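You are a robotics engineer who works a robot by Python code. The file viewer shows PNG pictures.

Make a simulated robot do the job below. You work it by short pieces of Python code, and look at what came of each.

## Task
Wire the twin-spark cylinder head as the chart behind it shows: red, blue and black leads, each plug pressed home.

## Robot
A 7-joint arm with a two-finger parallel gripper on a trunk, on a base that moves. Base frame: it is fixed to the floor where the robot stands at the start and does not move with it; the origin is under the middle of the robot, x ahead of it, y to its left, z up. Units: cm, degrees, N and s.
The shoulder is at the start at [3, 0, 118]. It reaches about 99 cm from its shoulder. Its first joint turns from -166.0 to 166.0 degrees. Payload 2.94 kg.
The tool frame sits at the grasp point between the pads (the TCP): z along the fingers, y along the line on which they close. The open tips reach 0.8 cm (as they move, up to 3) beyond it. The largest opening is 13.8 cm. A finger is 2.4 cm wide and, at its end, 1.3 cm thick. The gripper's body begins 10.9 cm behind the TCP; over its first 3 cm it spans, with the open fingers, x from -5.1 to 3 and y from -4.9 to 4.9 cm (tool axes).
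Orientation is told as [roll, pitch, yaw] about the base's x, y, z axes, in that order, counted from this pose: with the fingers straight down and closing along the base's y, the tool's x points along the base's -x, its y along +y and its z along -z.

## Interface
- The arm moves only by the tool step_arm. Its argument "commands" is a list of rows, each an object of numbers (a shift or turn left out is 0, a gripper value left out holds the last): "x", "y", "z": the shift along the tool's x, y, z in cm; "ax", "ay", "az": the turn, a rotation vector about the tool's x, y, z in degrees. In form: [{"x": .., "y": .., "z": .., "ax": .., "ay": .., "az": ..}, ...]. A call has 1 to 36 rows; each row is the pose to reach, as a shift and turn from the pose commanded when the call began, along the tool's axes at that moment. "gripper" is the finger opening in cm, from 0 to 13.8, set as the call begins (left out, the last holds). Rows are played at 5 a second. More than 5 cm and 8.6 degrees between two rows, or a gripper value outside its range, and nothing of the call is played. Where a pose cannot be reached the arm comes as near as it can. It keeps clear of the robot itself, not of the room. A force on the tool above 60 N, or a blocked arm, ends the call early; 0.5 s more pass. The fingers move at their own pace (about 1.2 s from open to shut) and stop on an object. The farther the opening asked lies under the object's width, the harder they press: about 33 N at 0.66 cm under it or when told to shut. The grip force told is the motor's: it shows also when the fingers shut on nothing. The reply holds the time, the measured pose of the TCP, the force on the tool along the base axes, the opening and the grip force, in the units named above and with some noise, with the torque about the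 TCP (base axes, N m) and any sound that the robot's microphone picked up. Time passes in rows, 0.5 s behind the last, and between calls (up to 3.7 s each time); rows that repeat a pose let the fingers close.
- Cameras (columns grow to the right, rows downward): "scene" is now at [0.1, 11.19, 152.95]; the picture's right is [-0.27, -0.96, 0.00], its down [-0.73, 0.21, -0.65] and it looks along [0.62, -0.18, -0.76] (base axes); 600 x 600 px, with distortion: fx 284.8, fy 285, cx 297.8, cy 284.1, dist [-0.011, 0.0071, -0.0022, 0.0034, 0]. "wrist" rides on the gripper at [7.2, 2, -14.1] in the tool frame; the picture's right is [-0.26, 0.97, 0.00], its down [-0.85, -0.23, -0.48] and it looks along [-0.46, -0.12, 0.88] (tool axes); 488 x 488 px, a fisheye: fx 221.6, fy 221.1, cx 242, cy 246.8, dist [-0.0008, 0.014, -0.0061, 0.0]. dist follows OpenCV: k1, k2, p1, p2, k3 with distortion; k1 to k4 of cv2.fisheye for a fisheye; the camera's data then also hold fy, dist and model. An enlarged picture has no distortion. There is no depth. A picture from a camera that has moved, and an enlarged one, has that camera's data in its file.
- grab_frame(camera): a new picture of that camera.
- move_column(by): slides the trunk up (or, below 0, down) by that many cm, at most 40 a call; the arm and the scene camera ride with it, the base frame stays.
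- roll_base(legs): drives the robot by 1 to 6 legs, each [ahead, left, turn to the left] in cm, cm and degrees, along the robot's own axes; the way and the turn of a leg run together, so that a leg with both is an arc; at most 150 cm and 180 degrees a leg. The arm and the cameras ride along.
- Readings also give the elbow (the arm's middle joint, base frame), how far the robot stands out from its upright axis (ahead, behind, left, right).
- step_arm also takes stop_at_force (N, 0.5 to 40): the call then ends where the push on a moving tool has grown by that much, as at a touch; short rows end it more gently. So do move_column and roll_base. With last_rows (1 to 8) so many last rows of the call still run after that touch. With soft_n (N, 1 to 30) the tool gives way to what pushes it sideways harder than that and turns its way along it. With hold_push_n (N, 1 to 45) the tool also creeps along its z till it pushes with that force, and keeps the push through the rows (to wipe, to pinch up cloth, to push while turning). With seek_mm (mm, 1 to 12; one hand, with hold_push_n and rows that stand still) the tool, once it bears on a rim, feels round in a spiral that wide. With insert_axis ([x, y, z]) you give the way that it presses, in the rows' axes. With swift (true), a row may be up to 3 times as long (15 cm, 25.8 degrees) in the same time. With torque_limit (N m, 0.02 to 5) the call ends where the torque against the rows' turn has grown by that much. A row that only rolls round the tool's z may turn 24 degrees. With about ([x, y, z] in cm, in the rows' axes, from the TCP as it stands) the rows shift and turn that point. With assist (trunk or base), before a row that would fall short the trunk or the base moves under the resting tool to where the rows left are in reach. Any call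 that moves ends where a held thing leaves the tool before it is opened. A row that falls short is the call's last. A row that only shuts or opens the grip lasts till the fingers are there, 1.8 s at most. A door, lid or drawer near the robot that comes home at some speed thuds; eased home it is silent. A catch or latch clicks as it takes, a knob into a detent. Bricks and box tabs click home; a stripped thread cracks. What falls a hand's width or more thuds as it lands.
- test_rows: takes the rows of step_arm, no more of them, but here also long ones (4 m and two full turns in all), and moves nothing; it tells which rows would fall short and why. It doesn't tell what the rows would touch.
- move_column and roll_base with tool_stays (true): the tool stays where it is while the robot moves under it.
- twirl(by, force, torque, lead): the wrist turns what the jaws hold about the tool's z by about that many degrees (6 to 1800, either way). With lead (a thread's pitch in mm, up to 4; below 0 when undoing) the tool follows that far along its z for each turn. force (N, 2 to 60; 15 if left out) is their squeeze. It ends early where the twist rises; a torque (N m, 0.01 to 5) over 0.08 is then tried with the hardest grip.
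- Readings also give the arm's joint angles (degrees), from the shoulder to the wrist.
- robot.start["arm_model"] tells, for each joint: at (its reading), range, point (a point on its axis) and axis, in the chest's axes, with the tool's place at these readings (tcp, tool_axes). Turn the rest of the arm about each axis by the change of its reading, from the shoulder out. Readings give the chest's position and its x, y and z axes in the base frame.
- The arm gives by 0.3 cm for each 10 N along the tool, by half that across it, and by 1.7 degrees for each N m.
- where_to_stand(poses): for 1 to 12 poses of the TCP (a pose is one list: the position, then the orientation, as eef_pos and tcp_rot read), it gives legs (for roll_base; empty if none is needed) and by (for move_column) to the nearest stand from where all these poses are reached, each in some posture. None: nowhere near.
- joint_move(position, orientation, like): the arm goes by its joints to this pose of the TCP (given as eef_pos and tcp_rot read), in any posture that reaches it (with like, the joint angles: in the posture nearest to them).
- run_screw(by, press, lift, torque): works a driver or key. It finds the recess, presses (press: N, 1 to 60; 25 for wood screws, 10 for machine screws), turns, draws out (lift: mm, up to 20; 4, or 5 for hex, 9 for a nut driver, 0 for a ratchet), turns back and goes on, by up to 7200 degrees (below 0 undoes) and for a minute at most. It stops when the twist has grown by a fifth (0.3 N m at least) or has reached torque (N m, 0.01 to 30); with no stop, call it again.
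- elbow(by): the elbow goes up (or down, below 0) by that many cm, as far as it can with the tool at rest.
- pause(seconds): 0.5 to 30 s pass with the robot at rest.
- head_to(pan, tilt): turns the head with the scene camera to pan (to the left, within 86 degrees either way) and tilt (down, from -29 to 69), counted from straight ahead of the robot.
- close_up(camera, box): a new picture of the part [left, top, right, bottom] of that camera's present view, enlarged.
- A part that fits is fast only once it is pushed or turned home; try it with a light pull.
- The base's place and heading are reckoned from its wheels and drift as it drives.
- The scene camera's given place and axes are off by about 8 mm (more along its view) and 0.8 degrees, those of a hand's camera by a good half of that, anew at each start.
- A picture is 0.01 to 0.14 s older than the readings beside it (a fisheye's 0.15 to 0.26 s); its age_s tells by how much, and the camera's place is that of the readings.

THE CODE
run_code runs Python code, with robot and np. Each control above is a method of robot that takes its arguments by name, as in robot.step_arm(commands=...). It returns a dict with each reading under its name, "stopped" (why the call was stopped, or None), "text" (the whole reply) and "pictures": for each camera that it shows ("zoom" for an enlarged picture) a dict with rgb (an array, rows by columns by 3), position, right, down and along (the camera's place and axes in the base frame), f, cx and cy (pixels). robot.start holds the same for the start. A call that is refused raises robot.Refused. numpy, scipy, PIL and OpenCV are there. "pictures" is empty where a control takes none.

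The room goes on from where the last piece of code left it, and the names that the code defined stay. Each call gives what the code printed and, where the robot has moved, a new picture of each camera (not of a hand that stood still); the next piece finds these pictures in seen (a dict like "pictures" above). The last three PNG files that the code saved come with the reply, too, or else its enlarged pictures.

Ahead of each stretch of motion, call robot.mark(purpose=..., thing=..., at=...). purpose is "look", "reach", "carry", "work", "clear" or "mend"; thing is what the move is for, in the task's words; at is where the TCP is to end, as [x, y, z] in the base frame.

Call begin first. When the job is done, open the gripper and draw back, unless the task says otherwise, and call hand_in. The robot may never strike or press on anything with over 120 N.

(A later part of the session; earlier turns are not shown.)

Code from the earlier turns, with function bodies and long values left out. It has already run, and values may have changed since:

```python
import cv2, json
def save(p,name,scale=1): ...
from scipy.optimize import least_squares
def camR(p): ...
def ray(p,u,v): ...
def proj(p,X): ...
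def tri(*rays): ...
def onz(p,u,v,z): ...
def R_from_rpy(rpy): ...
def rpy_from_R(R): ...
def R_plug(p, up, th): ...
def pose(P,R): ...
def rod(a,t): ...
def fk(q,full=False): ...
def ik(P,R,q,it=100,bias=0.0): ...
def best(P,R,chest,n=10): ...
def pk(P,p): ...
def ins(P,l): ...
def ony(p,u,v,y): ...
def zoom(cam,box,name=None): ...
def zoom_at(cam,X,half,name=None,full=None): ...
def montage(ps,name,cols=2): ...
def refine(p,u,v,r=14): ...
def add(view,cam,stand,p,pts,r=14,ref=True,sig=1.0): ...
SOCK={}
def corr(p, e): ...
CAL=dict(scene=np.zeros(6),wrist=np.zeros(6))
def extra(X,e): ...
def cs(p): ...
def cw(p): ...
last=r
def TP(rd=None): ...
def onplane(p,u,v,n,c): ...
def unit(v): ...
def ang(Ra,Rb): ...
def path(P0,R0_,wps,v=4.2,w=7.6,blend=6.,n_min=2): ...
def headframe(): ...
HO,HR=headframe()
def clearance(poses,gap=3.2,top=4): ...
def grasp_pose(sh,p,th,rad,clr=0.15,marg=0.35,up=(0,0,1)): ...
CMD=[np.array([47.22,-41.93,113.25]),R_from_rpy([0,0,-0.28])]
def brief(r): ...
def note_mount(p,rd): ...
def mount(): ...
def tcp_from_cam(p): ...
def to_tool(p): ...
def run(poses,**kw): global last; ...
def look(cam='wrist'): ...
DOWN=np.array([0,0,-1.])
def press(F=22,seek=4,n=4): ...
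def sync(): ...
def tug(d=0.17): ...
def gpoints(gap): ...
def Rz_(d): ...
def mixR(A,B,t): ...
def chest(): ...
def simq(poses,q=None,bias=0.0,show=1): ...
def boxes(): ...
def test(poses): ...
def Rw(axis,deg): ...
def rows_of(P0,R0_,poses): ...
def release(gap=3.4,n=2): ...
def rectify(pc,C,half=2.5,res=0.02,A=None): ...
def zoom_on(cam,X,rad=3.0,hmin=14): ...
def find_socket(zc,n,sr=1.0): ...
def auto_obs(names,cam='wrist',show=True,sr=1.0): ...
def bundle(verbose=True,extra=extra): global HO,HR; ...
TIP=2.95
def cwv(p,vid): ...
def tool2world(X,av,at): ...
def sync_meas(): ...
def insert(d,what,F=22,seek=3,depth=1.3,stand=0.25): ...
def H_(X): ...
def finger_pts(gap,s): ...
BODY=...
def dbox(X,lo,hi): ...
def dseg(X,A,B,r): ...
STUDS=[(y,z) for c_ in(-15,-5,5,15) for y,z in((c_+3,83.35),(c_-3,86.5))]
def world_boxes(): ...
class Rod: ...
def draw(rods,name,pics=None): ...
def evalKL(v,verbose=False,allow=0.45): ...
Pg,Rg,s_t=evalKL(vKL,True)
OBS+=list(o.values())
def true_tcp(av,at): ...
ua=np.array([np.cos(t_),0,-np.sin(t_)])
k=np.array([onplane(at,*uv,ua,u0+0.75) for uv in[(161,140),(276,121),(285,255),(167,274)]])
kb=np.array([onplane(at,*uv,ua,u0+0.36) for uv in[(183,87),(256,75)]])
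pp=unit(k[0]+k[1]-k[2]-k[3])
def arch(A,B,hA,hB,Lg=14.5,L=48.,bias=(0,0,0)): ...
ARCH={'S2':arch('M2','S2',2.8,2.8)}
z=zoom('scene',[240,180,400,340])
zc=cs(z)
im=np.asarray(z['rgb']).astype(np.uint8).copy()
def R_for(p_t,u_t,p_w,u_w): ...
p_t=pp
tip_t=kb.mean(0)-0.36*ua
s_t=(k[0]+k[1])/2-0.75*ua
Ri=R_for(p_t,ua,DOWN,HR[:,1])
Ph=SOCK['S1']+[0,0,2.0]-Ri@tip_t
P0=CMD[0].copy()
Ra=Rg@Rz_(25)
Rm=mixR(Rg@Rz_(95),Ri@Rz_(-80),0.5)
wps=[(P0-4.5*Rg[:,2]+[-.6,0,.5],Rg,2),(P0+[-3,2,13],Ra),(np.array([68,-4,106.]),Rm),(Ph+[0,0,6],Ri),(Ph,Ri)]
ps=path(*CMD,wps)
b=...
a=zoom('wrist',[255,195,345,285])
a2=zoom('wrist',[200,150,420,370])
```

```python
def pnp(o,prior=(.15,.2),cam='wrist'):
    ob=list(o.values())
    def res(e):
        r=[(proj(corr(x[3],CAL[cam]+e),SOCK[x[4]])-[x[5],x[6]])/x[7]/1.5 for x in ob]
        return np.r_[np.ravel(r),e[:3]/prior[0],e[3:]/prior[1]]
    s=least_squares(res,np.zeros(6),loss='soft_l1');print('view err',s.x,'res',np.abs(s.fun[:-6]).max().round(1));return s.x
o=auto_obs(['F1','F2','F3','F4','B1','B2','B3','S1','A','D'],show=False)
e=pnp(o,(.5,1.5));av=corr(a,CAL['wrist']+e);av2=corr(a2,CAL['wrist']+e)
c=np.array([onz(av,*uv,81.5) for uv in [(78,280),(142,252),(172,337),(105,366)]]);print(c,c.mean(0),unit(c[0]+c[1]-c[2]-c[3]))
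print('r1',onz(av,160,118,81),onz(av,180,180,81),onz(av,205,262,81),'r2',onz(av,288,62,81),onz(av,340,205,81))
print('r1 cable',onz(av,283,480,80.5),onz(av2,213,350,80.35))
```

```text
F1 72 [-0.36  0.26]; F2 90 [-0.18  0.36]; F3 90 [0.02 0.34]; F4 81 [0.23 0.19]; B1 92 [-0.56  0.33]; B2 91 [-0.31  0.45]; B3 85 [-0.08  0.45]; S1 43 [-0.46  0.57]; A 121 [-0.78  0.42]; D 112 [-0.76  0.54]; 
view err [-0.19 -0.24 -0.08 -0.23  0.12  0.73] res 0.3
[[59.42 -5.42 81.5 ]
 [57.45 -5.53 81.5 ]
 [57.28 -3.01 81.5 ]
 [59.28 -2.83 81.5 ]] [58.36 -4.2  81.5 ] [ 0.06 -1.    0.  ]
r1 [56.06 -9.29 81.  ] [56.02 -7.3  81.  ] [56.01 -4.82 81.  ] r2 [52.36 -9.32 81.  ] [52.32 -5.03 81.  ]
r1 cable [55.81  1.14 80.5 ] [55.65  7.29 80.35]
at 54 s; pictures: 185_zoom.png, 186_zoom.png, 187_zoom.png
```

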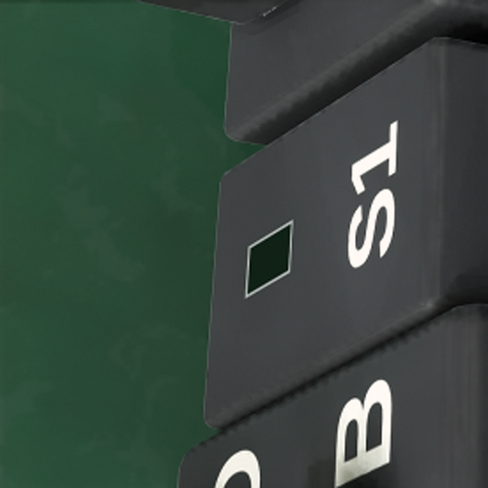

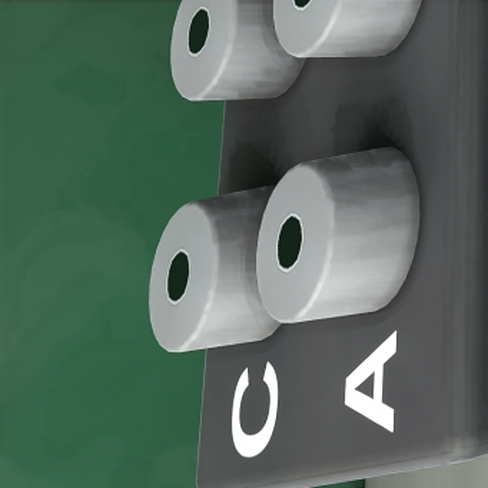

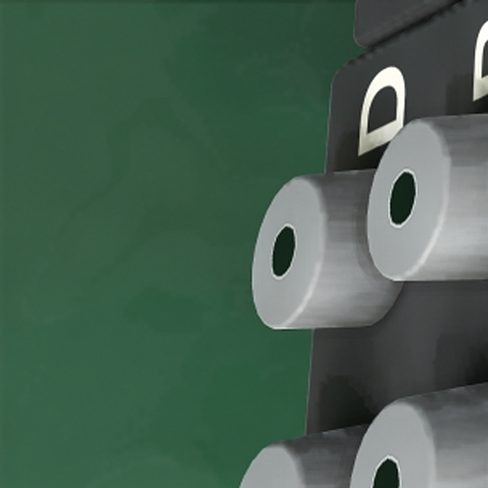

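```python
def fine(P,R,gap):
    d={}
    X=np.r_[finger_pts(gap,1),finger_pts(gap,-1)]@R.T+P;Xh=(X-HO)@HR;Bh=(BODY@R.T+P-HO)@HR
    d['tab']=X[:,2].min()-80;d['plate']=dbox(Xh,[-6.1,-36,0],[24,26,80.7]);d['block']=min(dbox(Xh,[-5.2,-21.8,0],[10,21.8,89]),dbox(Xh,[-3.7,-21.5,0],[10,21.5,92.5]))
    d['stud']=min(dseg(Xh,[-6.1,y,z],[-4,y,z],.42) for y,z in STUDS);d['bodystud']=min(dseg(Bh,[-6.1,y,z],[-4,y,z],.42) for y,z in STUDS)
    d['body']=min(dbox(Bh,[-5.2,-21.8,0],[10,21.8,89]),dbox(Bh,[-3.7,-21.5,0],[10,21.5,92.5]))
    return {k:round(float(v),2) for k,v in d.items()}
BODY=np.array([(x,y,z) for x in np.linspace(-3,3,9) for y in(-4.9,4.9) for z in np.arange(-10.9,-18,-.7)]+[(-5.1,y,z) for y in(-3,3) for z in(-10.9,-14,-17)]+[(5.8*np.cos(t),5.8*np.sin(t),z) for t in np.arange(0,6.28,.5) for z in(-20,-23,-26,-29,-32)])
ctr=np.array([58.36,-4.2,80.75])
for psi in(4,7,9):
  for th in(38,44):
    pg=np.array([np.sin(np.radians(psi)),-np.cos(np.radians(psi)),0])
    Pg,Rg,s_t=grasp_pose(ctr+pg*1.4,pg,th,0.75,clr=0.2,marg=0.25)
    W1=Pg+[-.2,3.6,0]
    print(psi,th,fine(Pg,Rg,3.0),fine(W1,Rg,3.0),fine(W1+[0,0,3],Rg,1.3))
```

```text
4 38 {'tab': 0.2, 'plate': 1.14, 'block': 1.08, 'stud': 0.55, 'bodystud': 4.54, 'body': 0.39} {'tab': 0.2, 'plate': 1.24, 'block': 1.18, 'stud': 0.83, 'bodystud': 7.21, 'body': 1.25} {'tab': 3.2, 'plate': 3.25, 'block': 2.06, 'stud': 1.67, 'bodystud': 9.15, 'body': 2.23}
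4 44 {'tab': 0.2, 'plate': 1.15, 'block': 1.06, 'stud': 0.26, 'bodystud': 5.02, 'body': 0.4} {'tab': 0.2, 'plate': 1.24, 'block': 1.15, 'stud': 1.21, 'bodystud': 7.48, 'body': 1.37} {'tab': 3.2, 'plate': 3.26, 'block': 2.08, 'stud': 1.56, 'bodystud': 9.63, 'body': 2.24}
7 38 {'tab': 0.2, 'plate': 1.16, 'block': 1.3, 'stud': 0.75, 'bodystud': 4.67, 'body': 0.97} {'tab': 0.2, 'plate': 1.26, 'block': 1.39, 'stud': 0.95, 'bodystud': 7.39, 'body': 1.69} {'tab': 3.2, 'plate': 3.27, 'block': 2.24, 'stud': 1.73, 'bodystud': 9.32, 'body': 2.78}
7 44 {'tab': 0.2, 'plate': 1.16, 'block': 1.27, 'stud': 0.49, 'bodystud': 5.33, 'body': 0.99} {'tab': 0.2, 'plate': 1.26, 'block': 1.37, 'stud': 1.28, 'bodystud': 7.63, 'body': 1.73} {'tab': 3.2, 'plate': 3.28, 'block': 2.21, 'stud': 1.68, 'bodystud': 9.84, 'body': 2.78}
9 38 {'tab': 0.2, 'plate': 1.18, 'block': 1.37, 'stud': 0.89, 'bodystud': 4.79, 'body': 1.37} {'tab': 0.2, 'plate': 1.27, 'block': 1.47, 'stud': 1.07, 'bodystud': 7.51, 'body': 2.03} {'tab': 3.2, 'plate': 3.28, 'block': 2.31, 'stud': 1.75, 'bodystud': 9.43, 'body': 3.16}
9 44 {'tab': 0.2, 'plate': 1.16, 'block': 1.33, 'stud': 0.62, 'bodystud': 5.45, 'body': 1.4} {'tab': 0.2, 'plate': 1.26, 'block': 1.43, 'stud': 1.34, 'bodystud': 7.74, 'body': 2.02} {'tab': 3.2, 'plate': 3.3, 'block': 2.27, 'stud': 1.74, 'bodystud': 9.93, 'body': 3.13}
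at 54 s; pictures: none, as the robot has not moved
```

```python
th=38;psi=6;pg=np.array([np.sin(np.radians(psi)),-np.cos(np.radians(psi)),0])
Pg,Rg,s_t=grasp_pose(ctr+pg*1.4,pg,th,0.75,clr=0.2,marg=0.25);W1=Pg+[-.2,3.6,0]
print(Pg,'KL cable',onz(av,190,480,80.5),onz(av2,172,320,80.35))
sync_meas();CMD[:]=TP()
ps=path(*CMD,[(W1+[-.7,0,7],Rg),(W1+[0,0,2.2],Rg)],v=3);print(len(ps),[fine(*x,1.3) for x in ps[-3:]])
robot.mark(purpose='mend',thing='second black lead',at=[float(x) for x in Pg])
r=run(ps,gripper=1.3)
w=look();Pc,Rc=tcp_from_cam(w);print(Pc-CMD[0],ang(Rc,CMD[1]))
a=zoom('wrist',[180,160,310,290]);o=auto_obs(['F1','F2','F3','B1'],sr=1.4,show=False);save(a,'a.png')
```

```text
[58.16 -2.3  82.96] KL cable [58.13  0.54 80.5 ] [58.06  4.7  80.35]
7 [{'tab': 4.65, 'plate': 4.64, 'block': 2.53, 'stud': 2.01, 'bodystud': 10.24, 'body': 3.42}, {'tab': 3.15, 'plate': 3.3, 'block': 2.32, 'stud': 1.84, 'bodystud': 9.23, 'body': 2.68}, {'tab': 2.4, 'plate': 2.7, 'block': 2.21, 'stud': 1.69, 'bodystud': 8.71, 'body': 2.38}]
t 55.5 P [58.17, 1.42, 85.14] rpy [-0.4, 51.7, 95.7] F [0.3, 0.4, -0.1] gap 1.27 0.1 q [-63.  60. -12. 102. -25.  63. -23.] err [ 0.21  0.12 -0.02] 0.39 chest [24.14, -15.16, 118.04]
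  > joints allow a turn about the tool's z of: [260.0, -170.0]
[ 0.2   0.14 -0.1 ] 0.2509477407261015
F1 90 [-0.13  0.12]; F2 92 [-0.06  0.22]; F3 89 [0.03 0.18]; B1 88 [-0.29  0.14];
at 55 s; pictures: scene, wrist, a.png
```

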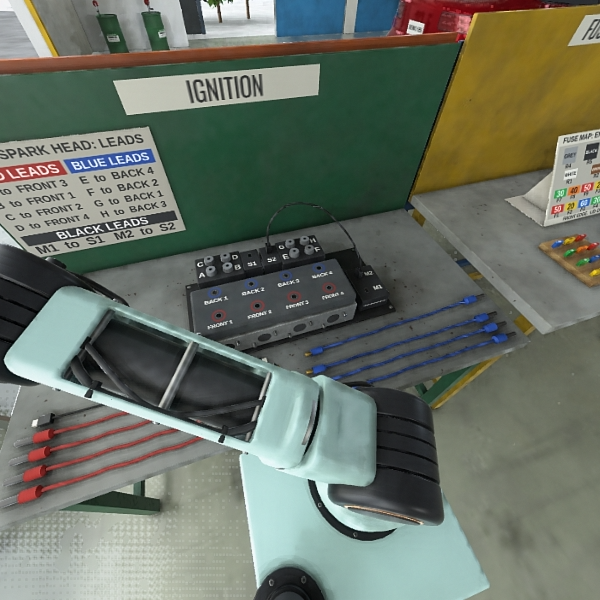

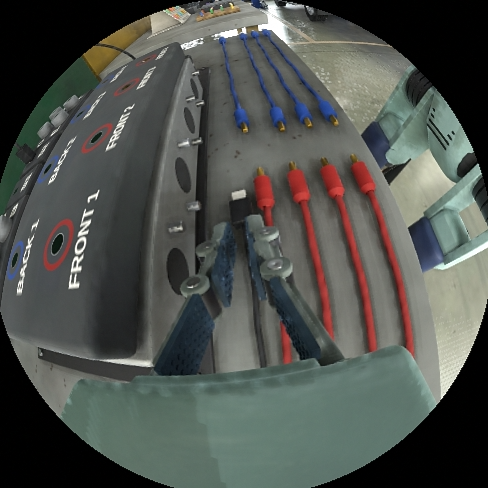

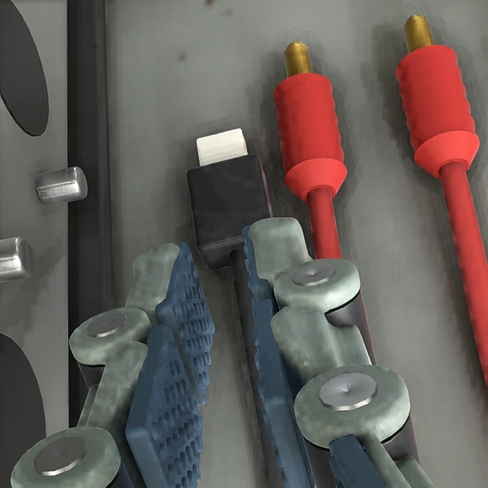

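```python
e=pnp(o);av=corr(a,CAL['wrist']+e);at=to_tool(a);Pt,Rt=true_tcp(av,at);print(Pt,Pt-CMD[0])
c=np.array([onz(av,*uv,81.5) for uv in [(187,169),(257,152),(269,226),(197,246)]]);print(c,c.mean(0),unit(c[0]+c[1]-c[2]-c[3]))
print('KL cable',onz(av,241,290,80.6),onz(av,276,470,80.4),'r1 cable',onz(av,323,225,80.9),onz(av,368,360,80.5))
print('low corners',[Pt+Rt@np.array([-1.2,y,TIP]) for y in(-1.95,-.65,.65,1.95)])
```

```text
view err [ 0.04 -0.08 -0.09 -0.16 -0.02  0.17] res 0.3
[58.1   1.44 85.14] [ 0.14  0.14 -0.02]
[[59.62 -5.41 81.5 ]
 [57.55 -5.56 81.5 ]
 [57.4  -3.08 81.5 ]
 [59.44 -2.83 81.5 ]] [58.5  -4.22 81.5 ] [ 0.07 -1.    0.  ]
KL cable [58.46 -1.74 80.6 ] [57.93  3.34 80.4 ] r1 cable [55.98 -3.19 80.9 ] [55.27  0.76 80.5 ]
low corners [array([60.22,  0.09, 82.38]), array([58.93, -0.05, 82.38]), array([57.63, -0.18, 82.37]), array([56.34, -0.32, 82.36])]
at 55 s; pictures: none, as the robot has not moved
```

```python
Pe=Pg+[0,-0.16,0.02];Wd=np.array([CMD[0][0],CMD[0][1],Pe[2]])
r=run([(Wd+[0,0,h],Rg) for h in(1.4,.7,.25,0)],stop_at_force=4)
if not r['stopped']:
    r=run([(Wd+(Pe-Wd)*t,Rg) for t in(0,.1,.25,.4,.55,.7,.85,.95,1)],gripper=3.0,stop_at_force=5)
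w=look();Pc,Rc=tcp_from_cam(w);print(Pc,rpy_from_R(Rc))
a=zoom('wrist',[190,180,300,290]);save(a,'a.png')
```

```text
t 56.8 P [57.97, 1.38, 82.91] rpy [-0.4, 51.7, 95.7] F [-0.5, -1.1, -0.2] gap 1.27 0.0 q [-63.  63. -12. 100. -25.  61. -22.] err [ 0.01  0.08 -0.07] 0.39 chest [24.14, -15.16, 118.04]
  > joints allow a turn about the tool's z of: [260.0, -180.0]
t 59.6 P [58.3, -2.47, 83.13] rpy [-0.4, 51.7, 95.7] F [-0.1, -0.4, 0.4] gap 3.0 0.0 q [-62.  61. -15. 106. -26.  56. -22.] err [ 0.14 -0.01  0.15] 0.39 chest [24.14, -15.26, 117.87]
  > joints allow a turn about the tool's z of: [260.0, -180.0]
[58.34 -2.44 82.97] [-0.42 51.74 95.64]
at 60 s; pictures: scene, wrist, a.png
```

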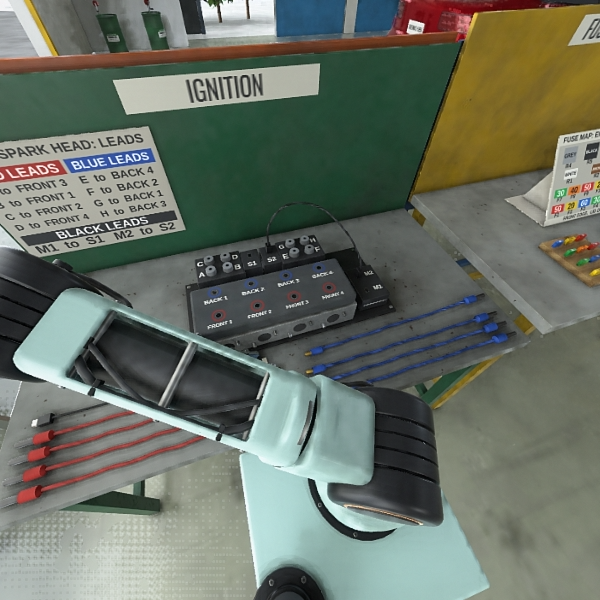

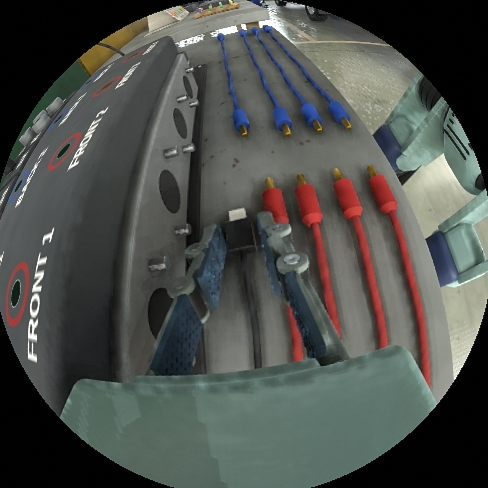

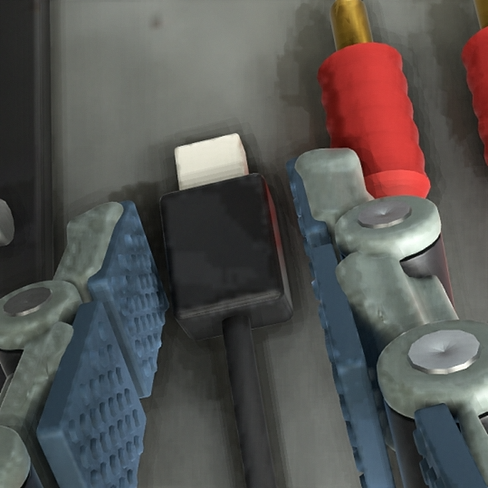

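```python
r=run([(CMD[0],Rg)]*2,gripper=0.0)
w=look();Pc,Rc=tcp_from_cam(w);print(Pc,rpy_from_R(Rc))
a=zoom('wrist',[195,185,295,285]);save(a,'a.png')
```

```text
t 60.6 P [58.29, -2.48, 83.12] rpy [-0.4, 51.7, 95.7] F [-0.2, -0.1, -0.4] gap 2.25 32.3 q [-62.  61. -15. 106. -26.  56. -22.] err [ 0.13 -0.02  0.14] 0.39 chest [24.14, -15.26, 117.87]
  > mean force: [0.22, 0.3, 0.35]
  > joints allow a turn about the tool's z of: [260.0, -180.0]
[58.33 -2.45 82.98] [-0.41 51.76 95.65]
at 61 s; pictures: scene, wrist, a.png
```

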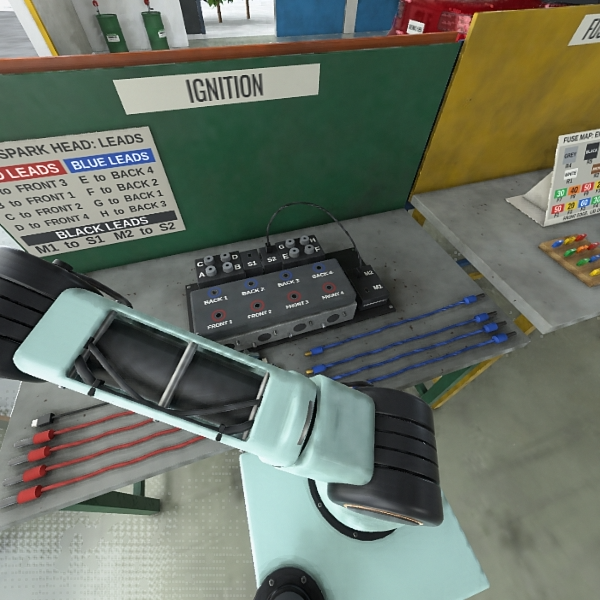

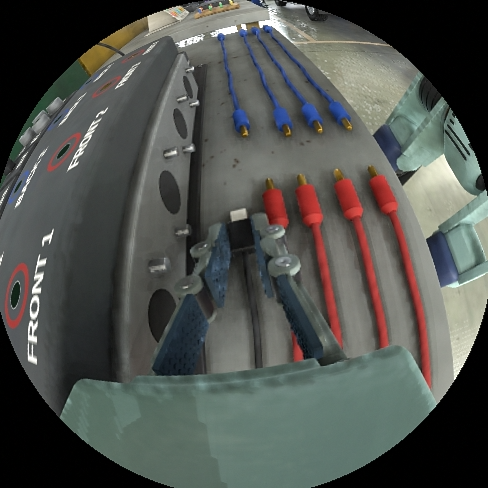

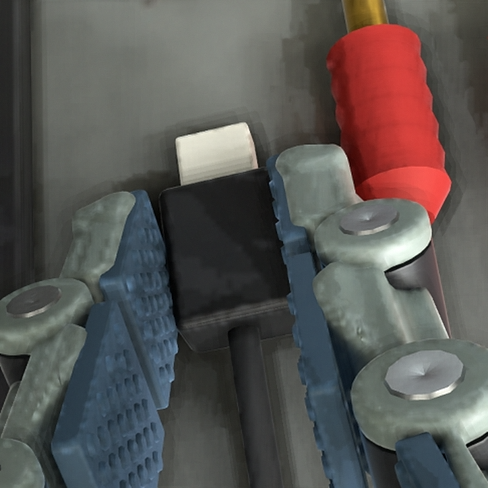

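```python
def axes_t(th):
    t_=np.radians(th);return np.array([np.sin(t_),0,np.cos(t_)]),np.array([np.cos(t_),0,-np.sin(t_)])
at=to_tool(a);th=38.25;pa,ua=axes_t(th);u0=80.75-83.03
k=np.array([onplane(at,*uv,ua,u0+0.75) for uv in[(159,190),(270,166),(292,304),(178,328)]]);print(np.c_[k@pa,k[:,1]])
kb=np.array([onplane(at,*uv,ua,u0+0.36) for uv in[(175,138),(248,121)]]);print(np.c_[kb@pa,kb[:,1]])
pp=unit(k[0]+k[1]-k[2]-k[3]);print(pp,np.degrees(np.arcsin(pp[1])))
p_t=pp;tip_t=kb.mean(0)-0.36*ua;s_t=(k[0]+k[1])/2-0.75*ua
Ri=R_for(p_t,ua,DOWN,HR[:,1]);Ph=SOCK['S1']+[0,0,2.0]-Ri@tip_t
P0=CMD[0].copy();Ra=Rg@Rz_(15);Rm=mixR(Rg@Rz_(95),Ri@Rz_(-80),0.5)
wps=[(P0+[-.3,.5,4],Rg,2),(P0+[-2,1,14],Ra),(np.array([68,-4,106.]),Rm),(Ph+[0,0,6],Ri),(Ph,Ri)]
ps=path(*CMD,wps,v=3.8,w=7.6);print(len(ps),[fine(*x,2.25) for x in ps[:4]],clearance([(SOCK['S1']-Ri@s_t,Ri)],2.3))
def hover_pics(sock,others,bx=(180,150,300,270)):
    global a,b,o,Pc,Rc
    w=look();Pc,Rc=tcp_from_cam(w);print(Pc-CMD[0],round(ang(Rc,CMD[1]),2))
    o=auto_obs([sock]+others,show=True)
    look('scene');a=zoom('wrist',list(bx));b=zoom_at('scene',SOCK[sock]+[0,0,2],16);montage([a,b],'m1')
if test(ps):
    robot.mark(purpose='carry',thing='black lead plug to S1',at=[float(x) for x in SOCK['S1']-Ri@s_t])
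    r=run(ps)
    if not r['stopped']:hover_pics('S1',['A','B','C','D'])
```

```text
[[ 3.23 -0.92]
 [ 3.14  1.13]
 [ 0.44  1.01]
 [ 0.5  -0.97]]
[[ 4.49 -0.54]
 [ 4.44  0.87]]
[0.62 0.03 0.78] 1.685615621756322
30 [{'tab': 1.69, 'plate': 1.92, 'block': 1.74, 'stud': 0.92, 'bodystud': 5.69, 'body': 0.99}, {'tab': 4.6, 'plate': 4.4, 'block': 2.05, 'stud': 0.9, 'bodystud': 8.08, 'body': 2.69}, {'tab': 8.1, 'plate': 8.17, 'block': 3.05, 'stud': 3.6, 'bodystud': 11.49, 'body': 4.51}, {'tab': 11.3, 'plate': 11.71, 'block': 4.77, 'stud': 6.33, 'bodystud': 14.84, 'body': 7.15}] [((0.1, 0), ('finger', 'sens')), ((1.6, 0), ('finger', 'coilL')), ((2.3, 0), ('finger', 'towL')), ((6.7, 0), ('finger', 'head'))]
TEST: every row is in reach
t 67.0 P [87.97, -6.2, 98.42] rpy [-1.8, -38.1, -87.0] F [0.3, 0.1, -0.5] gap 2.17 32.6 q [-45.  71. -53.  56.  13.  78.  99.] err [ 0.07  0.33 -0.04] 0.4 chest [24.01, -15.28, 117.92]
  > joints allow a turn about the tool's z of: [90.0, -300.0]
[-0.01  0.21 -0.03] 0.47
S1 48 [0.2  0.09]; A 132 [ 0.02 -0.1 ]; B 129 [ 0.04 -0.13]; C 127 [ 0.06 -0.09]; D 125 [ 0.06 -0.12];
at 67 s; pictures: scene, wrist, obs.png, m1.png
```

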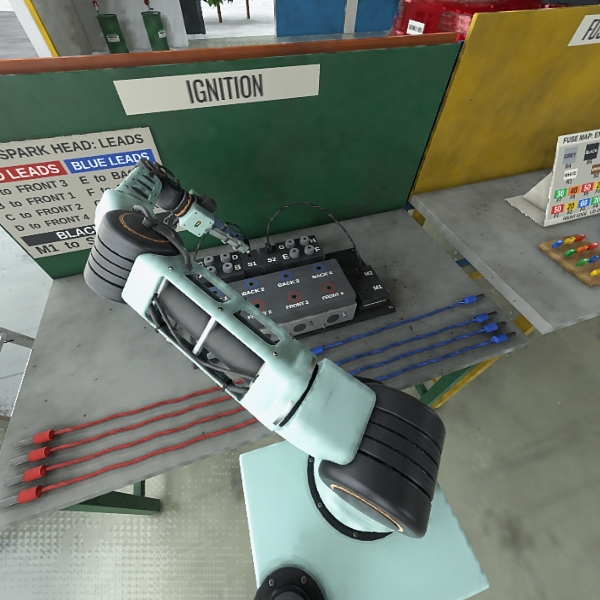

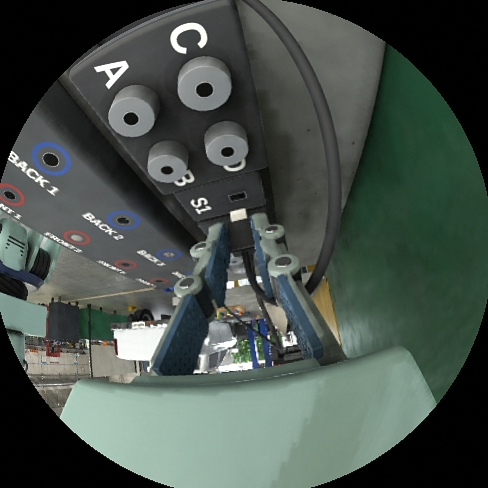

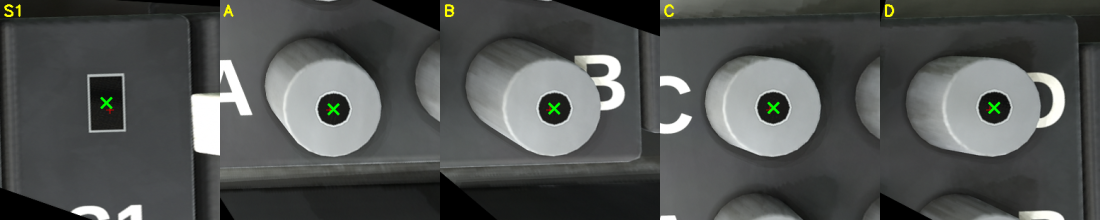

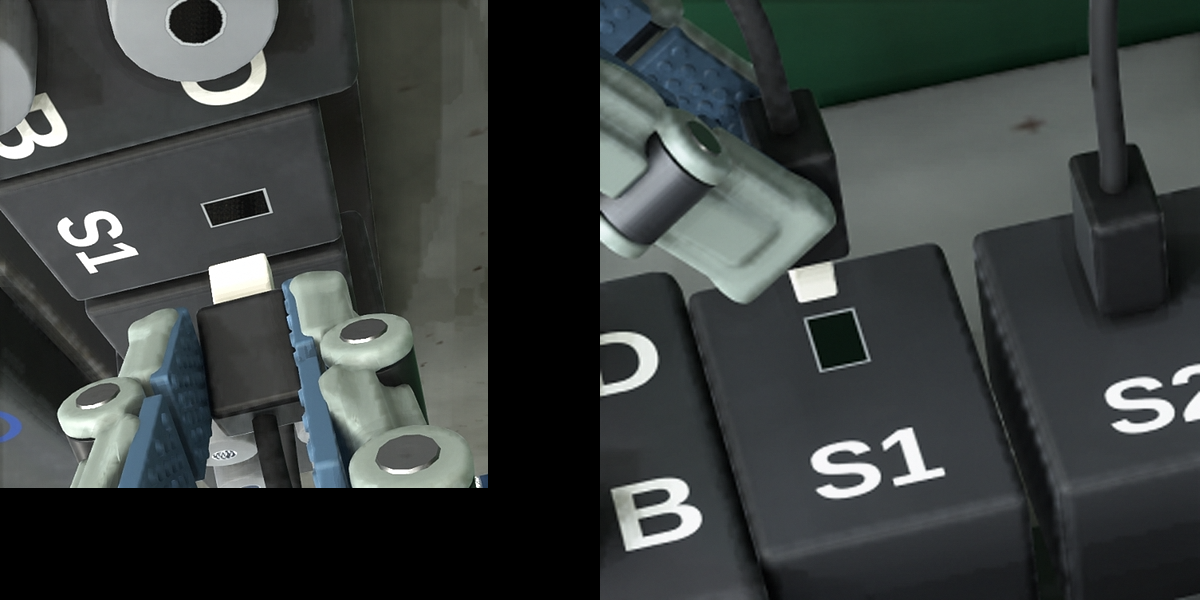

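```python
OBS+=list(o.values())
av=cw(a);bs=cs(b);at=to_tool(a)
k1=tri(ray(bs,199,302),ray(av,208,268));z=k1[0][2];print(k1)
q=np.array([onz(bs,199,302,z),onz(bs,236,294,z),onz(av,208,268,z),onz(av,268,253,z)]);print(q)
sc=np.array([tri(ray(bs,*u),ray(av,*v))[0] for u,v in [((219,373),(201,204)),((271,362),(209,228)),((254,307),(272,212)),((205,317),(266,188))]]);print(sc,sc.mean(0),SOCK['S1'])
k=np.array([onplane(at,*uv,ua,u0+0.75) for uv in[(197,310),(284,289),(299,398),(212,417)]]);print(np.c_[k@pa,k[:,1]]);pp=unit(k[0]+k[1]-k[2]-k[3]);print(np.degrees(np.arcsin(pp[1])),Rc@pp)
kb=np.array([onplane(at,*uv,ua,u0+0.36) for uv in[(208,268),(268,253)]]);print(np.c_[kb@pa,kb[:,1]],tool2world(kb.mean(0)-.36*ua,av,at))
```

```text
(array([87.23, -8.19, 94.  ]), [0.05, 0.05])
[[87.16 -8.16 94.  ]
 [87.18 -8.91 94.  ]
 [87.25 -8.27 94.  ]
 [88.72 -8.2  94.  ]]
[[87.24 -8.35 91.99]
 [87.22 -9.4  92.  ]
 [88.91 -9.36 91.99]
 [88.91 -8.35 91.99]] [88.07 -8.87 91.99] [88.   -8.81 91.99]
[[ 3.15 -0.94]
 [ 3.12  1.09]
 [ 0.45  0.93]
 [ 0.48 -0.98]]
2.135671690487505 [ 0.01  0.   -1.  ]
[[ 4.43 -0.6 ]
 [ 4.42  0.87]] [88.   -8.59 94.01]
at 67 s; pictures: none, as the robot has not moved
```

```python
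def push(d,what,depth,F=14,over=0.7,free=0.7):
    """d: shift that brings the tip to the mouth; depth: the length that goes in"""
    P0,R=CMD[0].copy(),CMD[1].copy();M=P0+d
    robot.mark(purpose='work',thing=what,at=[float(x) for x in M-[0,0,depth]])
    zs=[];z=0.0
    while z<depth+over-1e-6:
        z+=0.4 if z<depth-free-0.3 else 0.17;zs.append(min(z,depth+over))
    ps=[(P0+d*[.6,.6,.22],R),(P0+d*[1,1,.45],R),(P0+d*[1,1,.65],R),(P0+d*[1,1,.82],R),(M,R)]+[(M-[0,0,z],R) for z in zs]
    r=run(ps,stop_at_force=F);w=look();Pc,Rc=tcp_from_cam(w)
    print('in by',round(HOV[2]+d[2]-(Pc[2]+r['eef_pos'][2])/2,2),'of',depth,'torque',r['ft_torque'])
    return r
HOV=(Pc+TP()[0])/2
r=push(np.array([0.1,-0.3,-2.01]),'black lead plug into S1',1.25)
look('scene');a=zoom('wrist',[190,170,290,270]);b=zoom_at('scene',SOCK['S1']+[0,0,2],16);montage([a,b],'m1')
```

```text
t 70.3 P [88.13, -6.61, 95.69] rpy [-1.7, -38.2, -87.0] F [1.0, -1.1, 4.1] gap 2.17 33.2 q [-44.  73. -52.  56.  13.  76. 100.] err [0.13 0.22 0.15] 0.47 chest [23.98, -15.29, 117.91]
  > joints allow a turn about the tool's z of: [80.0, -300.0]
  > stopped in row 13: the force on the tool changed by as much as was asked; the commanded pose now lies on the row's line, as far along as the tool got
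  STOPPED stopped in row 13: the force on the tool changed by as much as was asked; the commanded pose now lies on the row's line, as far along as the tool got
in by 0.74 of 1.25 torque [-0.06, 0.01, 0.03]
at 70 s; pictures: scene, wrist, m1.png
```

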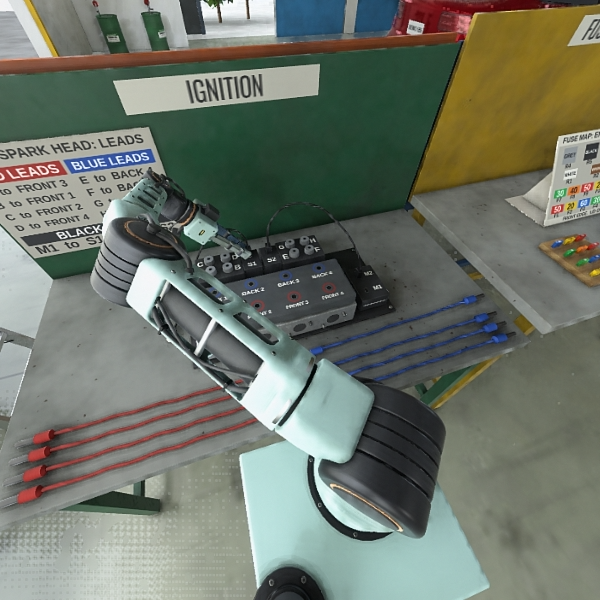

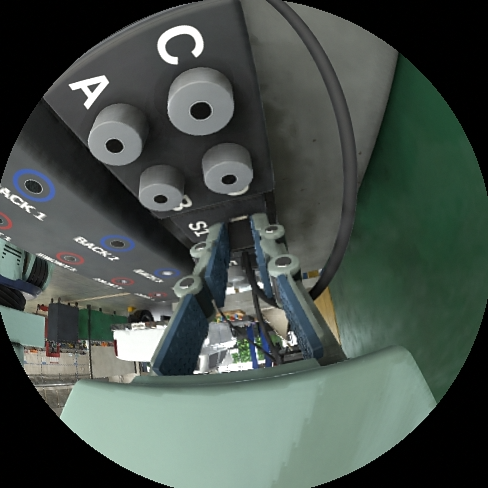

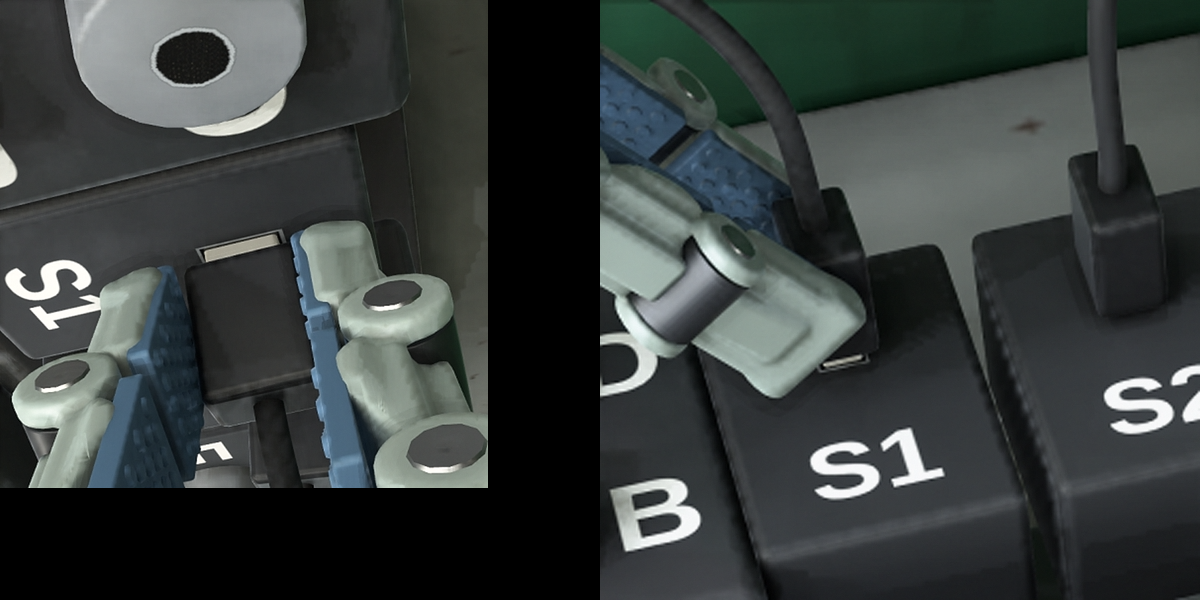

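```python
P0=CMD[0].copy()
r=run([(P0-[0,0,z],CMD[1]) for z in np.arange(0.17,1.4,0.17)],stop_at_force=22);w=look();Pc,Rc=tcp_from_cam(w)
print('in by',HOV[2]-2.01-(Pc[2]+r['eef_pos'][2])/2,r['ft_torque'])
look('scene');a=zoom('wrist',[190,170,290,270]);b=zoom_at('scene',SOCK['S1']+[0,0,2],16);montage([a,b],'m1')
```

```text
t 72.1 P [88.04, -6.66, 95.35] rpy [-1.5, -38.5, -87.2] F [0.1, 2.6, 16.3] gap 2.17 32.1 q [-44.  74. -52.  55.  13.  75. 100.] err [0.04 0.17 1.17] 0.62 chest [23.9, -15.19, 117.89]
  > joints allow a turn about the tool's z of: [80.0, -300.0]
  > heard: snap
in by 1.1108082725183834 [-0.29, -0.05, -0.05]
at 72 s; pictures: scene, wrist, m1.png
```

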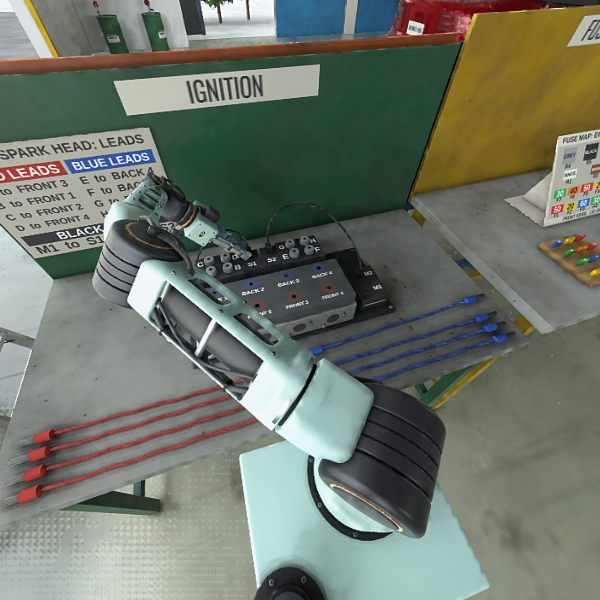

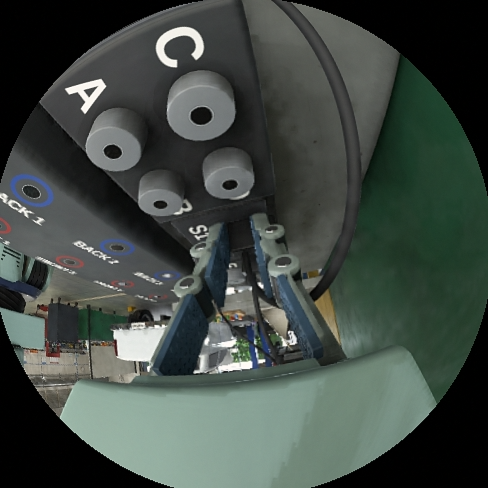

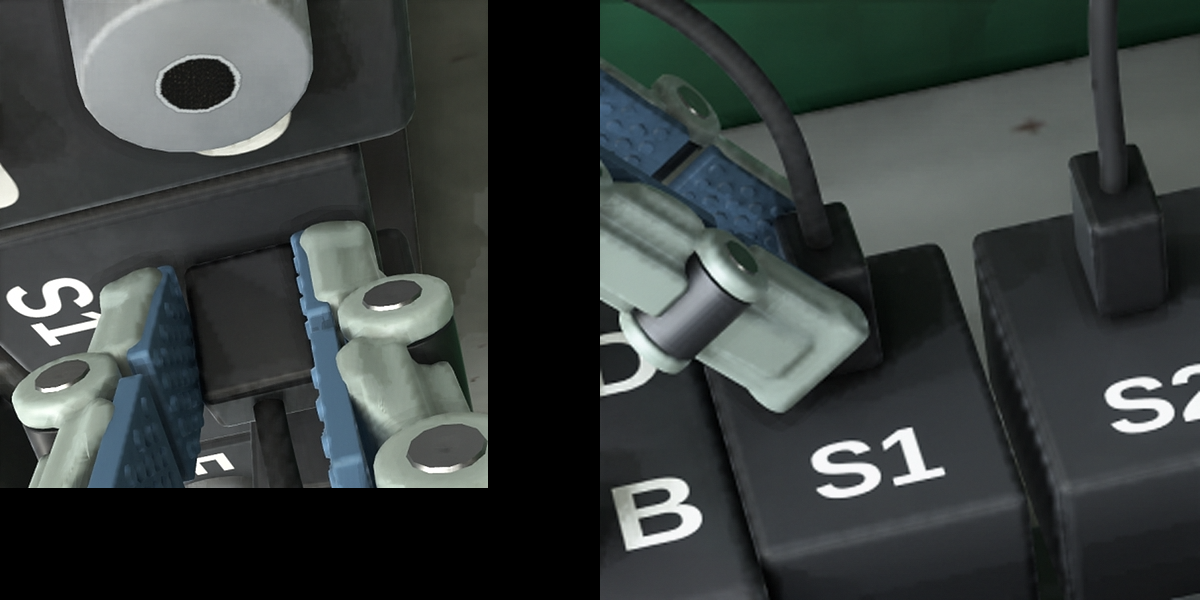

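```python
def tug(extra=0.25):
    zm=(last['eef_pos'][2]+tcp_from_cam(look())[0][2])/2;Fz=last['wrist_force'][2];up=zm-CMD[0][2]
    P0=CMD[0].copy();P1=P0+[0,0,max(up,0)+extra]
    r=run([(P0+(P1-P0)*.6,CMD[1])]+[(P1,CMD[1])]*3);print('rose',round(r['eef_pos'][2]-zm,2));return r
r=tug(0.25)
look('scene');b=zoom('scene',[70,190,270,390]);a=zoom('wrist',[150,0,400,250]);montage([b,a],'m1')
```

```text
t 73.0 P [88.15, -6.71, 95.41] rpy [-1.9, -37.3, -87.0] F [0.3, 1.2, -9.9] gap 2.17 32.7 q [-44.  73. -52.  56.  14.  75. 100.] err [ 0.15  0.12 -0.15] 0.97 chest [24.2, -15.29, 118.08]
  > mean force: [0.53, 0.61, -8.51]
  > joints allow a turn about the tool's z of: [80.0, -300.0]
rose 0.1
at 73 s; pictures: scene, wrist, m1.png
```

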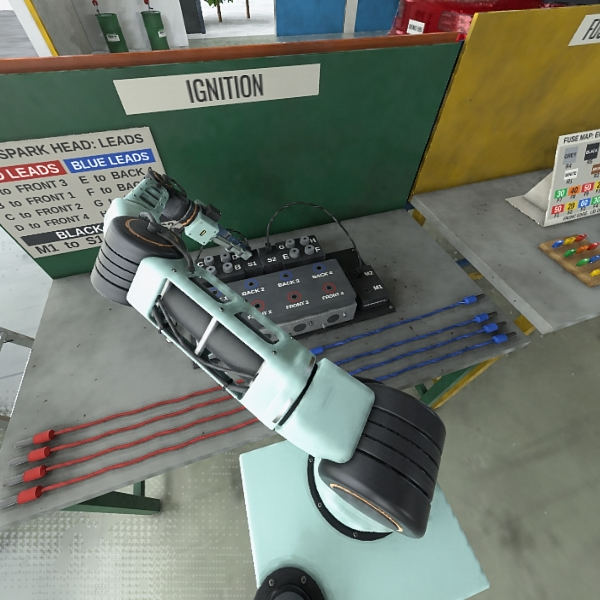

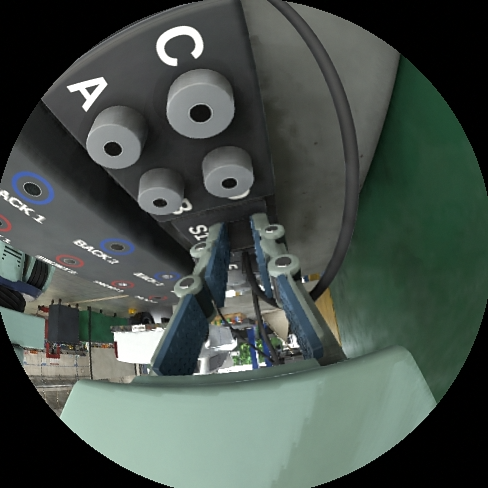

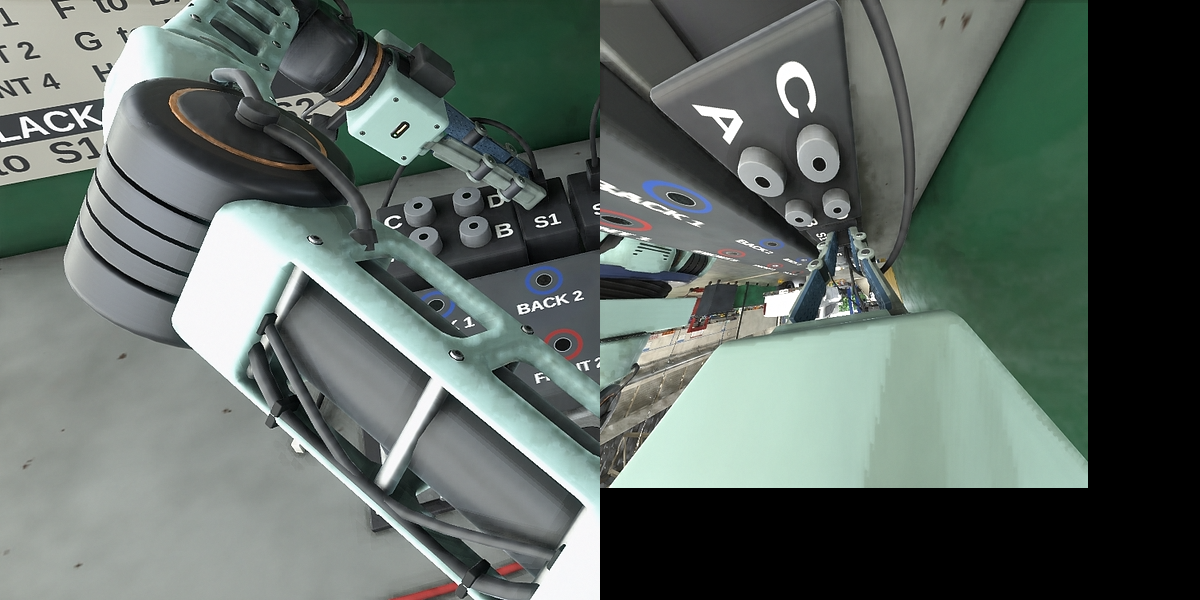

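```python
tipg=onz(cs(b),297,447,80.5);print(tipg)
hd=unit([-.8,.6,0]);pg=unit(hd*np.cos(np.radians(28))+DOWN*np.sin(np.radians(28)))
Rv=R_plug(pg,[0,0,1],40);Pv=tipg-4*pg-2.5*Rv[:,2]-9*Rv[:,2]
P0,Rn=CMD[0].copy(),CMD[1].copy()
wps=[(P0+[-.5,3.5,6],Rw([1,0,0],5)@Rn),(np.array([78,8,108.]),mixR(Rn,Rv,.55)),(Pv,Rv)]
ps=path(*CMD,wps);print(Pv,len(ps),clearance(ps[2:],3.4));qs=simq(ps,show=4)
if test(ps):
    robot.mark(purpose='clear',thing='black lead plug in S1',at=[float(x) for x in wps[0][0]])
    r=run([(P0-[0,0,.2],Rn)],gripper=3.4)
    robot.mark(purpose='reach',thing='second black lead, other plug',at=[float(x) for x in tipg-4*pg-2.5*Rv[:,2]])
    r=run(path(*CMD,wps))
    w=look();look('scene');a=zoom_on('wrist',tipg+[1,-1,1],5);b=zoom_on('scene',tipg+[1,-1,1],7);montage([a,b],'m1')
```

```text
[72.55 18.76 80.5 ]
[78.82 14.06 93.04] 14 [((1.3, 9), ('finger', 'head')), ((2.1, 11), ('finger', 'block')), ((5.2, 0), ('finger', 'towL')), ((5.2, 11), ('finger', 'coilL'))]
0 [88. -6. 97.] [-44.  72. -52.  55.  14.  77.  99.] 0.0 elbow [ 54.   7. 127.]
4 [ 83.   2. 105.] [-49.  55. -47.  65.  17.  78.  85.] 0.0 elbow [ 49.   6. 137.]
8 [ 78.   9. 105.] [-46.  47. -35.  72.  25.  77.  65.] 0.0 elbow [ 48.   3. 141.]
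12 [79. 14. 94.] [-33.  59. -22.  64.  36.  75.  43.] 0.0 elbow [ 55.   1. 134.]
13 [79. 14. 93.] [-32.  60. -21.  63.  37.  76.  41.] 0.0 elbow [ 56.   1. 133.]
TEST: every row is in reach
t 73.8 P [87.96, -6.63, 95.59] rpy [-1.7, -38.1, -87.2] F [-0.2, 0.6, 0.3] gap 3.39 0.1 q [-44.  73. -52.  56.  13.  75. 100.] err [-0.04  0.2   0.23] 0.39 chest [24.04, -15.22, 117.93]
  > joints allow a turn about the tool's z of: [80.0, -300.0]
t 77.1 P [78.69, 14.08, 93.26] rpy [0.6, 21.9, -36.6] F [0.0, -0.7, -0.7] gap 3.39 0.1 q [-32.  60. -20.  63.  37.  75.  41.] err [-0.13  0.02  0.22] 0.57 chest [24.04, -15.22, 117.96]
  > joints allow a turn about the tool's z of: [140.0, -250.0]
at 77 s; pictures: scene, wrist, m1.png
```

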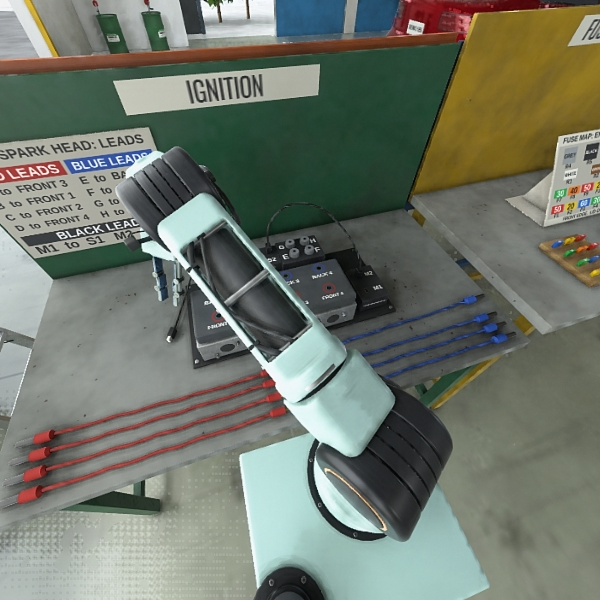

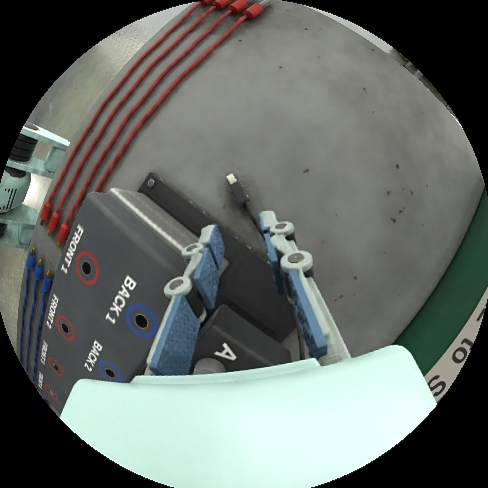

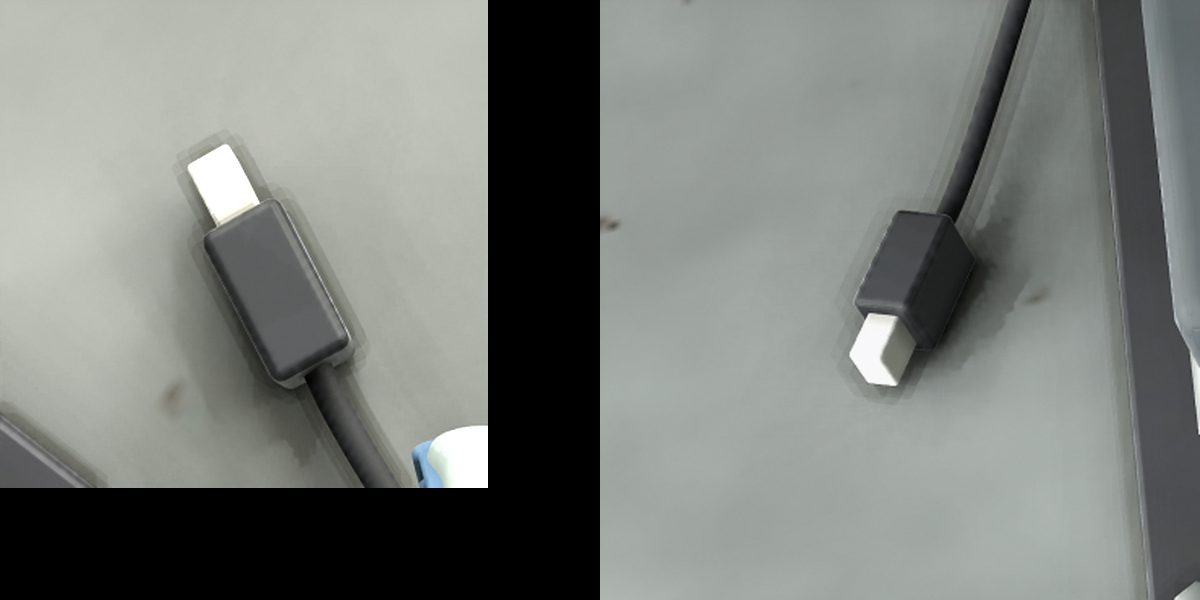

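```python
o=auto_obs(['F1','B1','F2'],show=False);e=pnp(o);av=corr(a,CAL['wrist']+e);bs=cs(b);at=to_tool(a);Pt,Rt=true_tcp(av,at);print('tcp err',Pt-CMD[0])
c=[tri(ray(av,*u),ray(bs,*v)) for u,v in [((204,237),(306,309)),((277,197),(254,304)),((353,343),(294,211)),((277,382),(352,216)),((187,164),(281,362)),((227,143),(250,355))]];print(c)
c=np.array([x[0] for x in c]);p=unit(c[0]+c[1]-c[2]-c[3]);wv=unit(c[1]+c[2]-c[0]-c[3]);u=unit(np.cross(p,wv));u*=np.sign(u[2]);print(p,wv,u)
sh=(c[0]+c[1])/2-1.08*u;print(sh,(c[4]+c[5])/2-0.7*u)
im=np.asarray(b['rgb']).astype(np.uint8).copy();wv=np.cross(u,p)
for da in(0,-2.8):
    for s1 in(-1,1):
        for s2 in(-1,1):
            x=proj(bs,sh+da*p+s1*1.1*u+s2*.75*wv);cv2.circle(im,(int(x[0]),int(x[1])),3,(255,0,0),-1)
montage([im],'m1',1)
```

```text
F1 108 [0.06 0.02]; B1 95 [0.08 0.03]; F2 105 [0.06 0.02]; 
view err [-0.07 -0.02  0.01  0.   -0.01  0.01] res 0.3
tcp err [-0.13  0.15  0.25]
[(array([72.83, 17.49, 82.05]), [0.03, 0.03]), (array([73.38, 18.75, 81.99]), [0.05, 0.05]), (array([75.88, 17.74, 81.99]), [0.0, 0.0]), (array([75.3 , 16.39, 82.  ]), [0.04, 0.04]), (array([71.76, 18.24, 81.63]), [0.06, 0.06]), (array([72.11, 18.93, 81.73]), [0.05, 0.05])]
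[-0.92  0.39  0.01] [ 0.4   0.92 -0.03] [0.02 0.02 1.  ]
[73.08 18.1  80.94] [71.92 18.57 80.98]
at 77 s; pictures: m1.png
```

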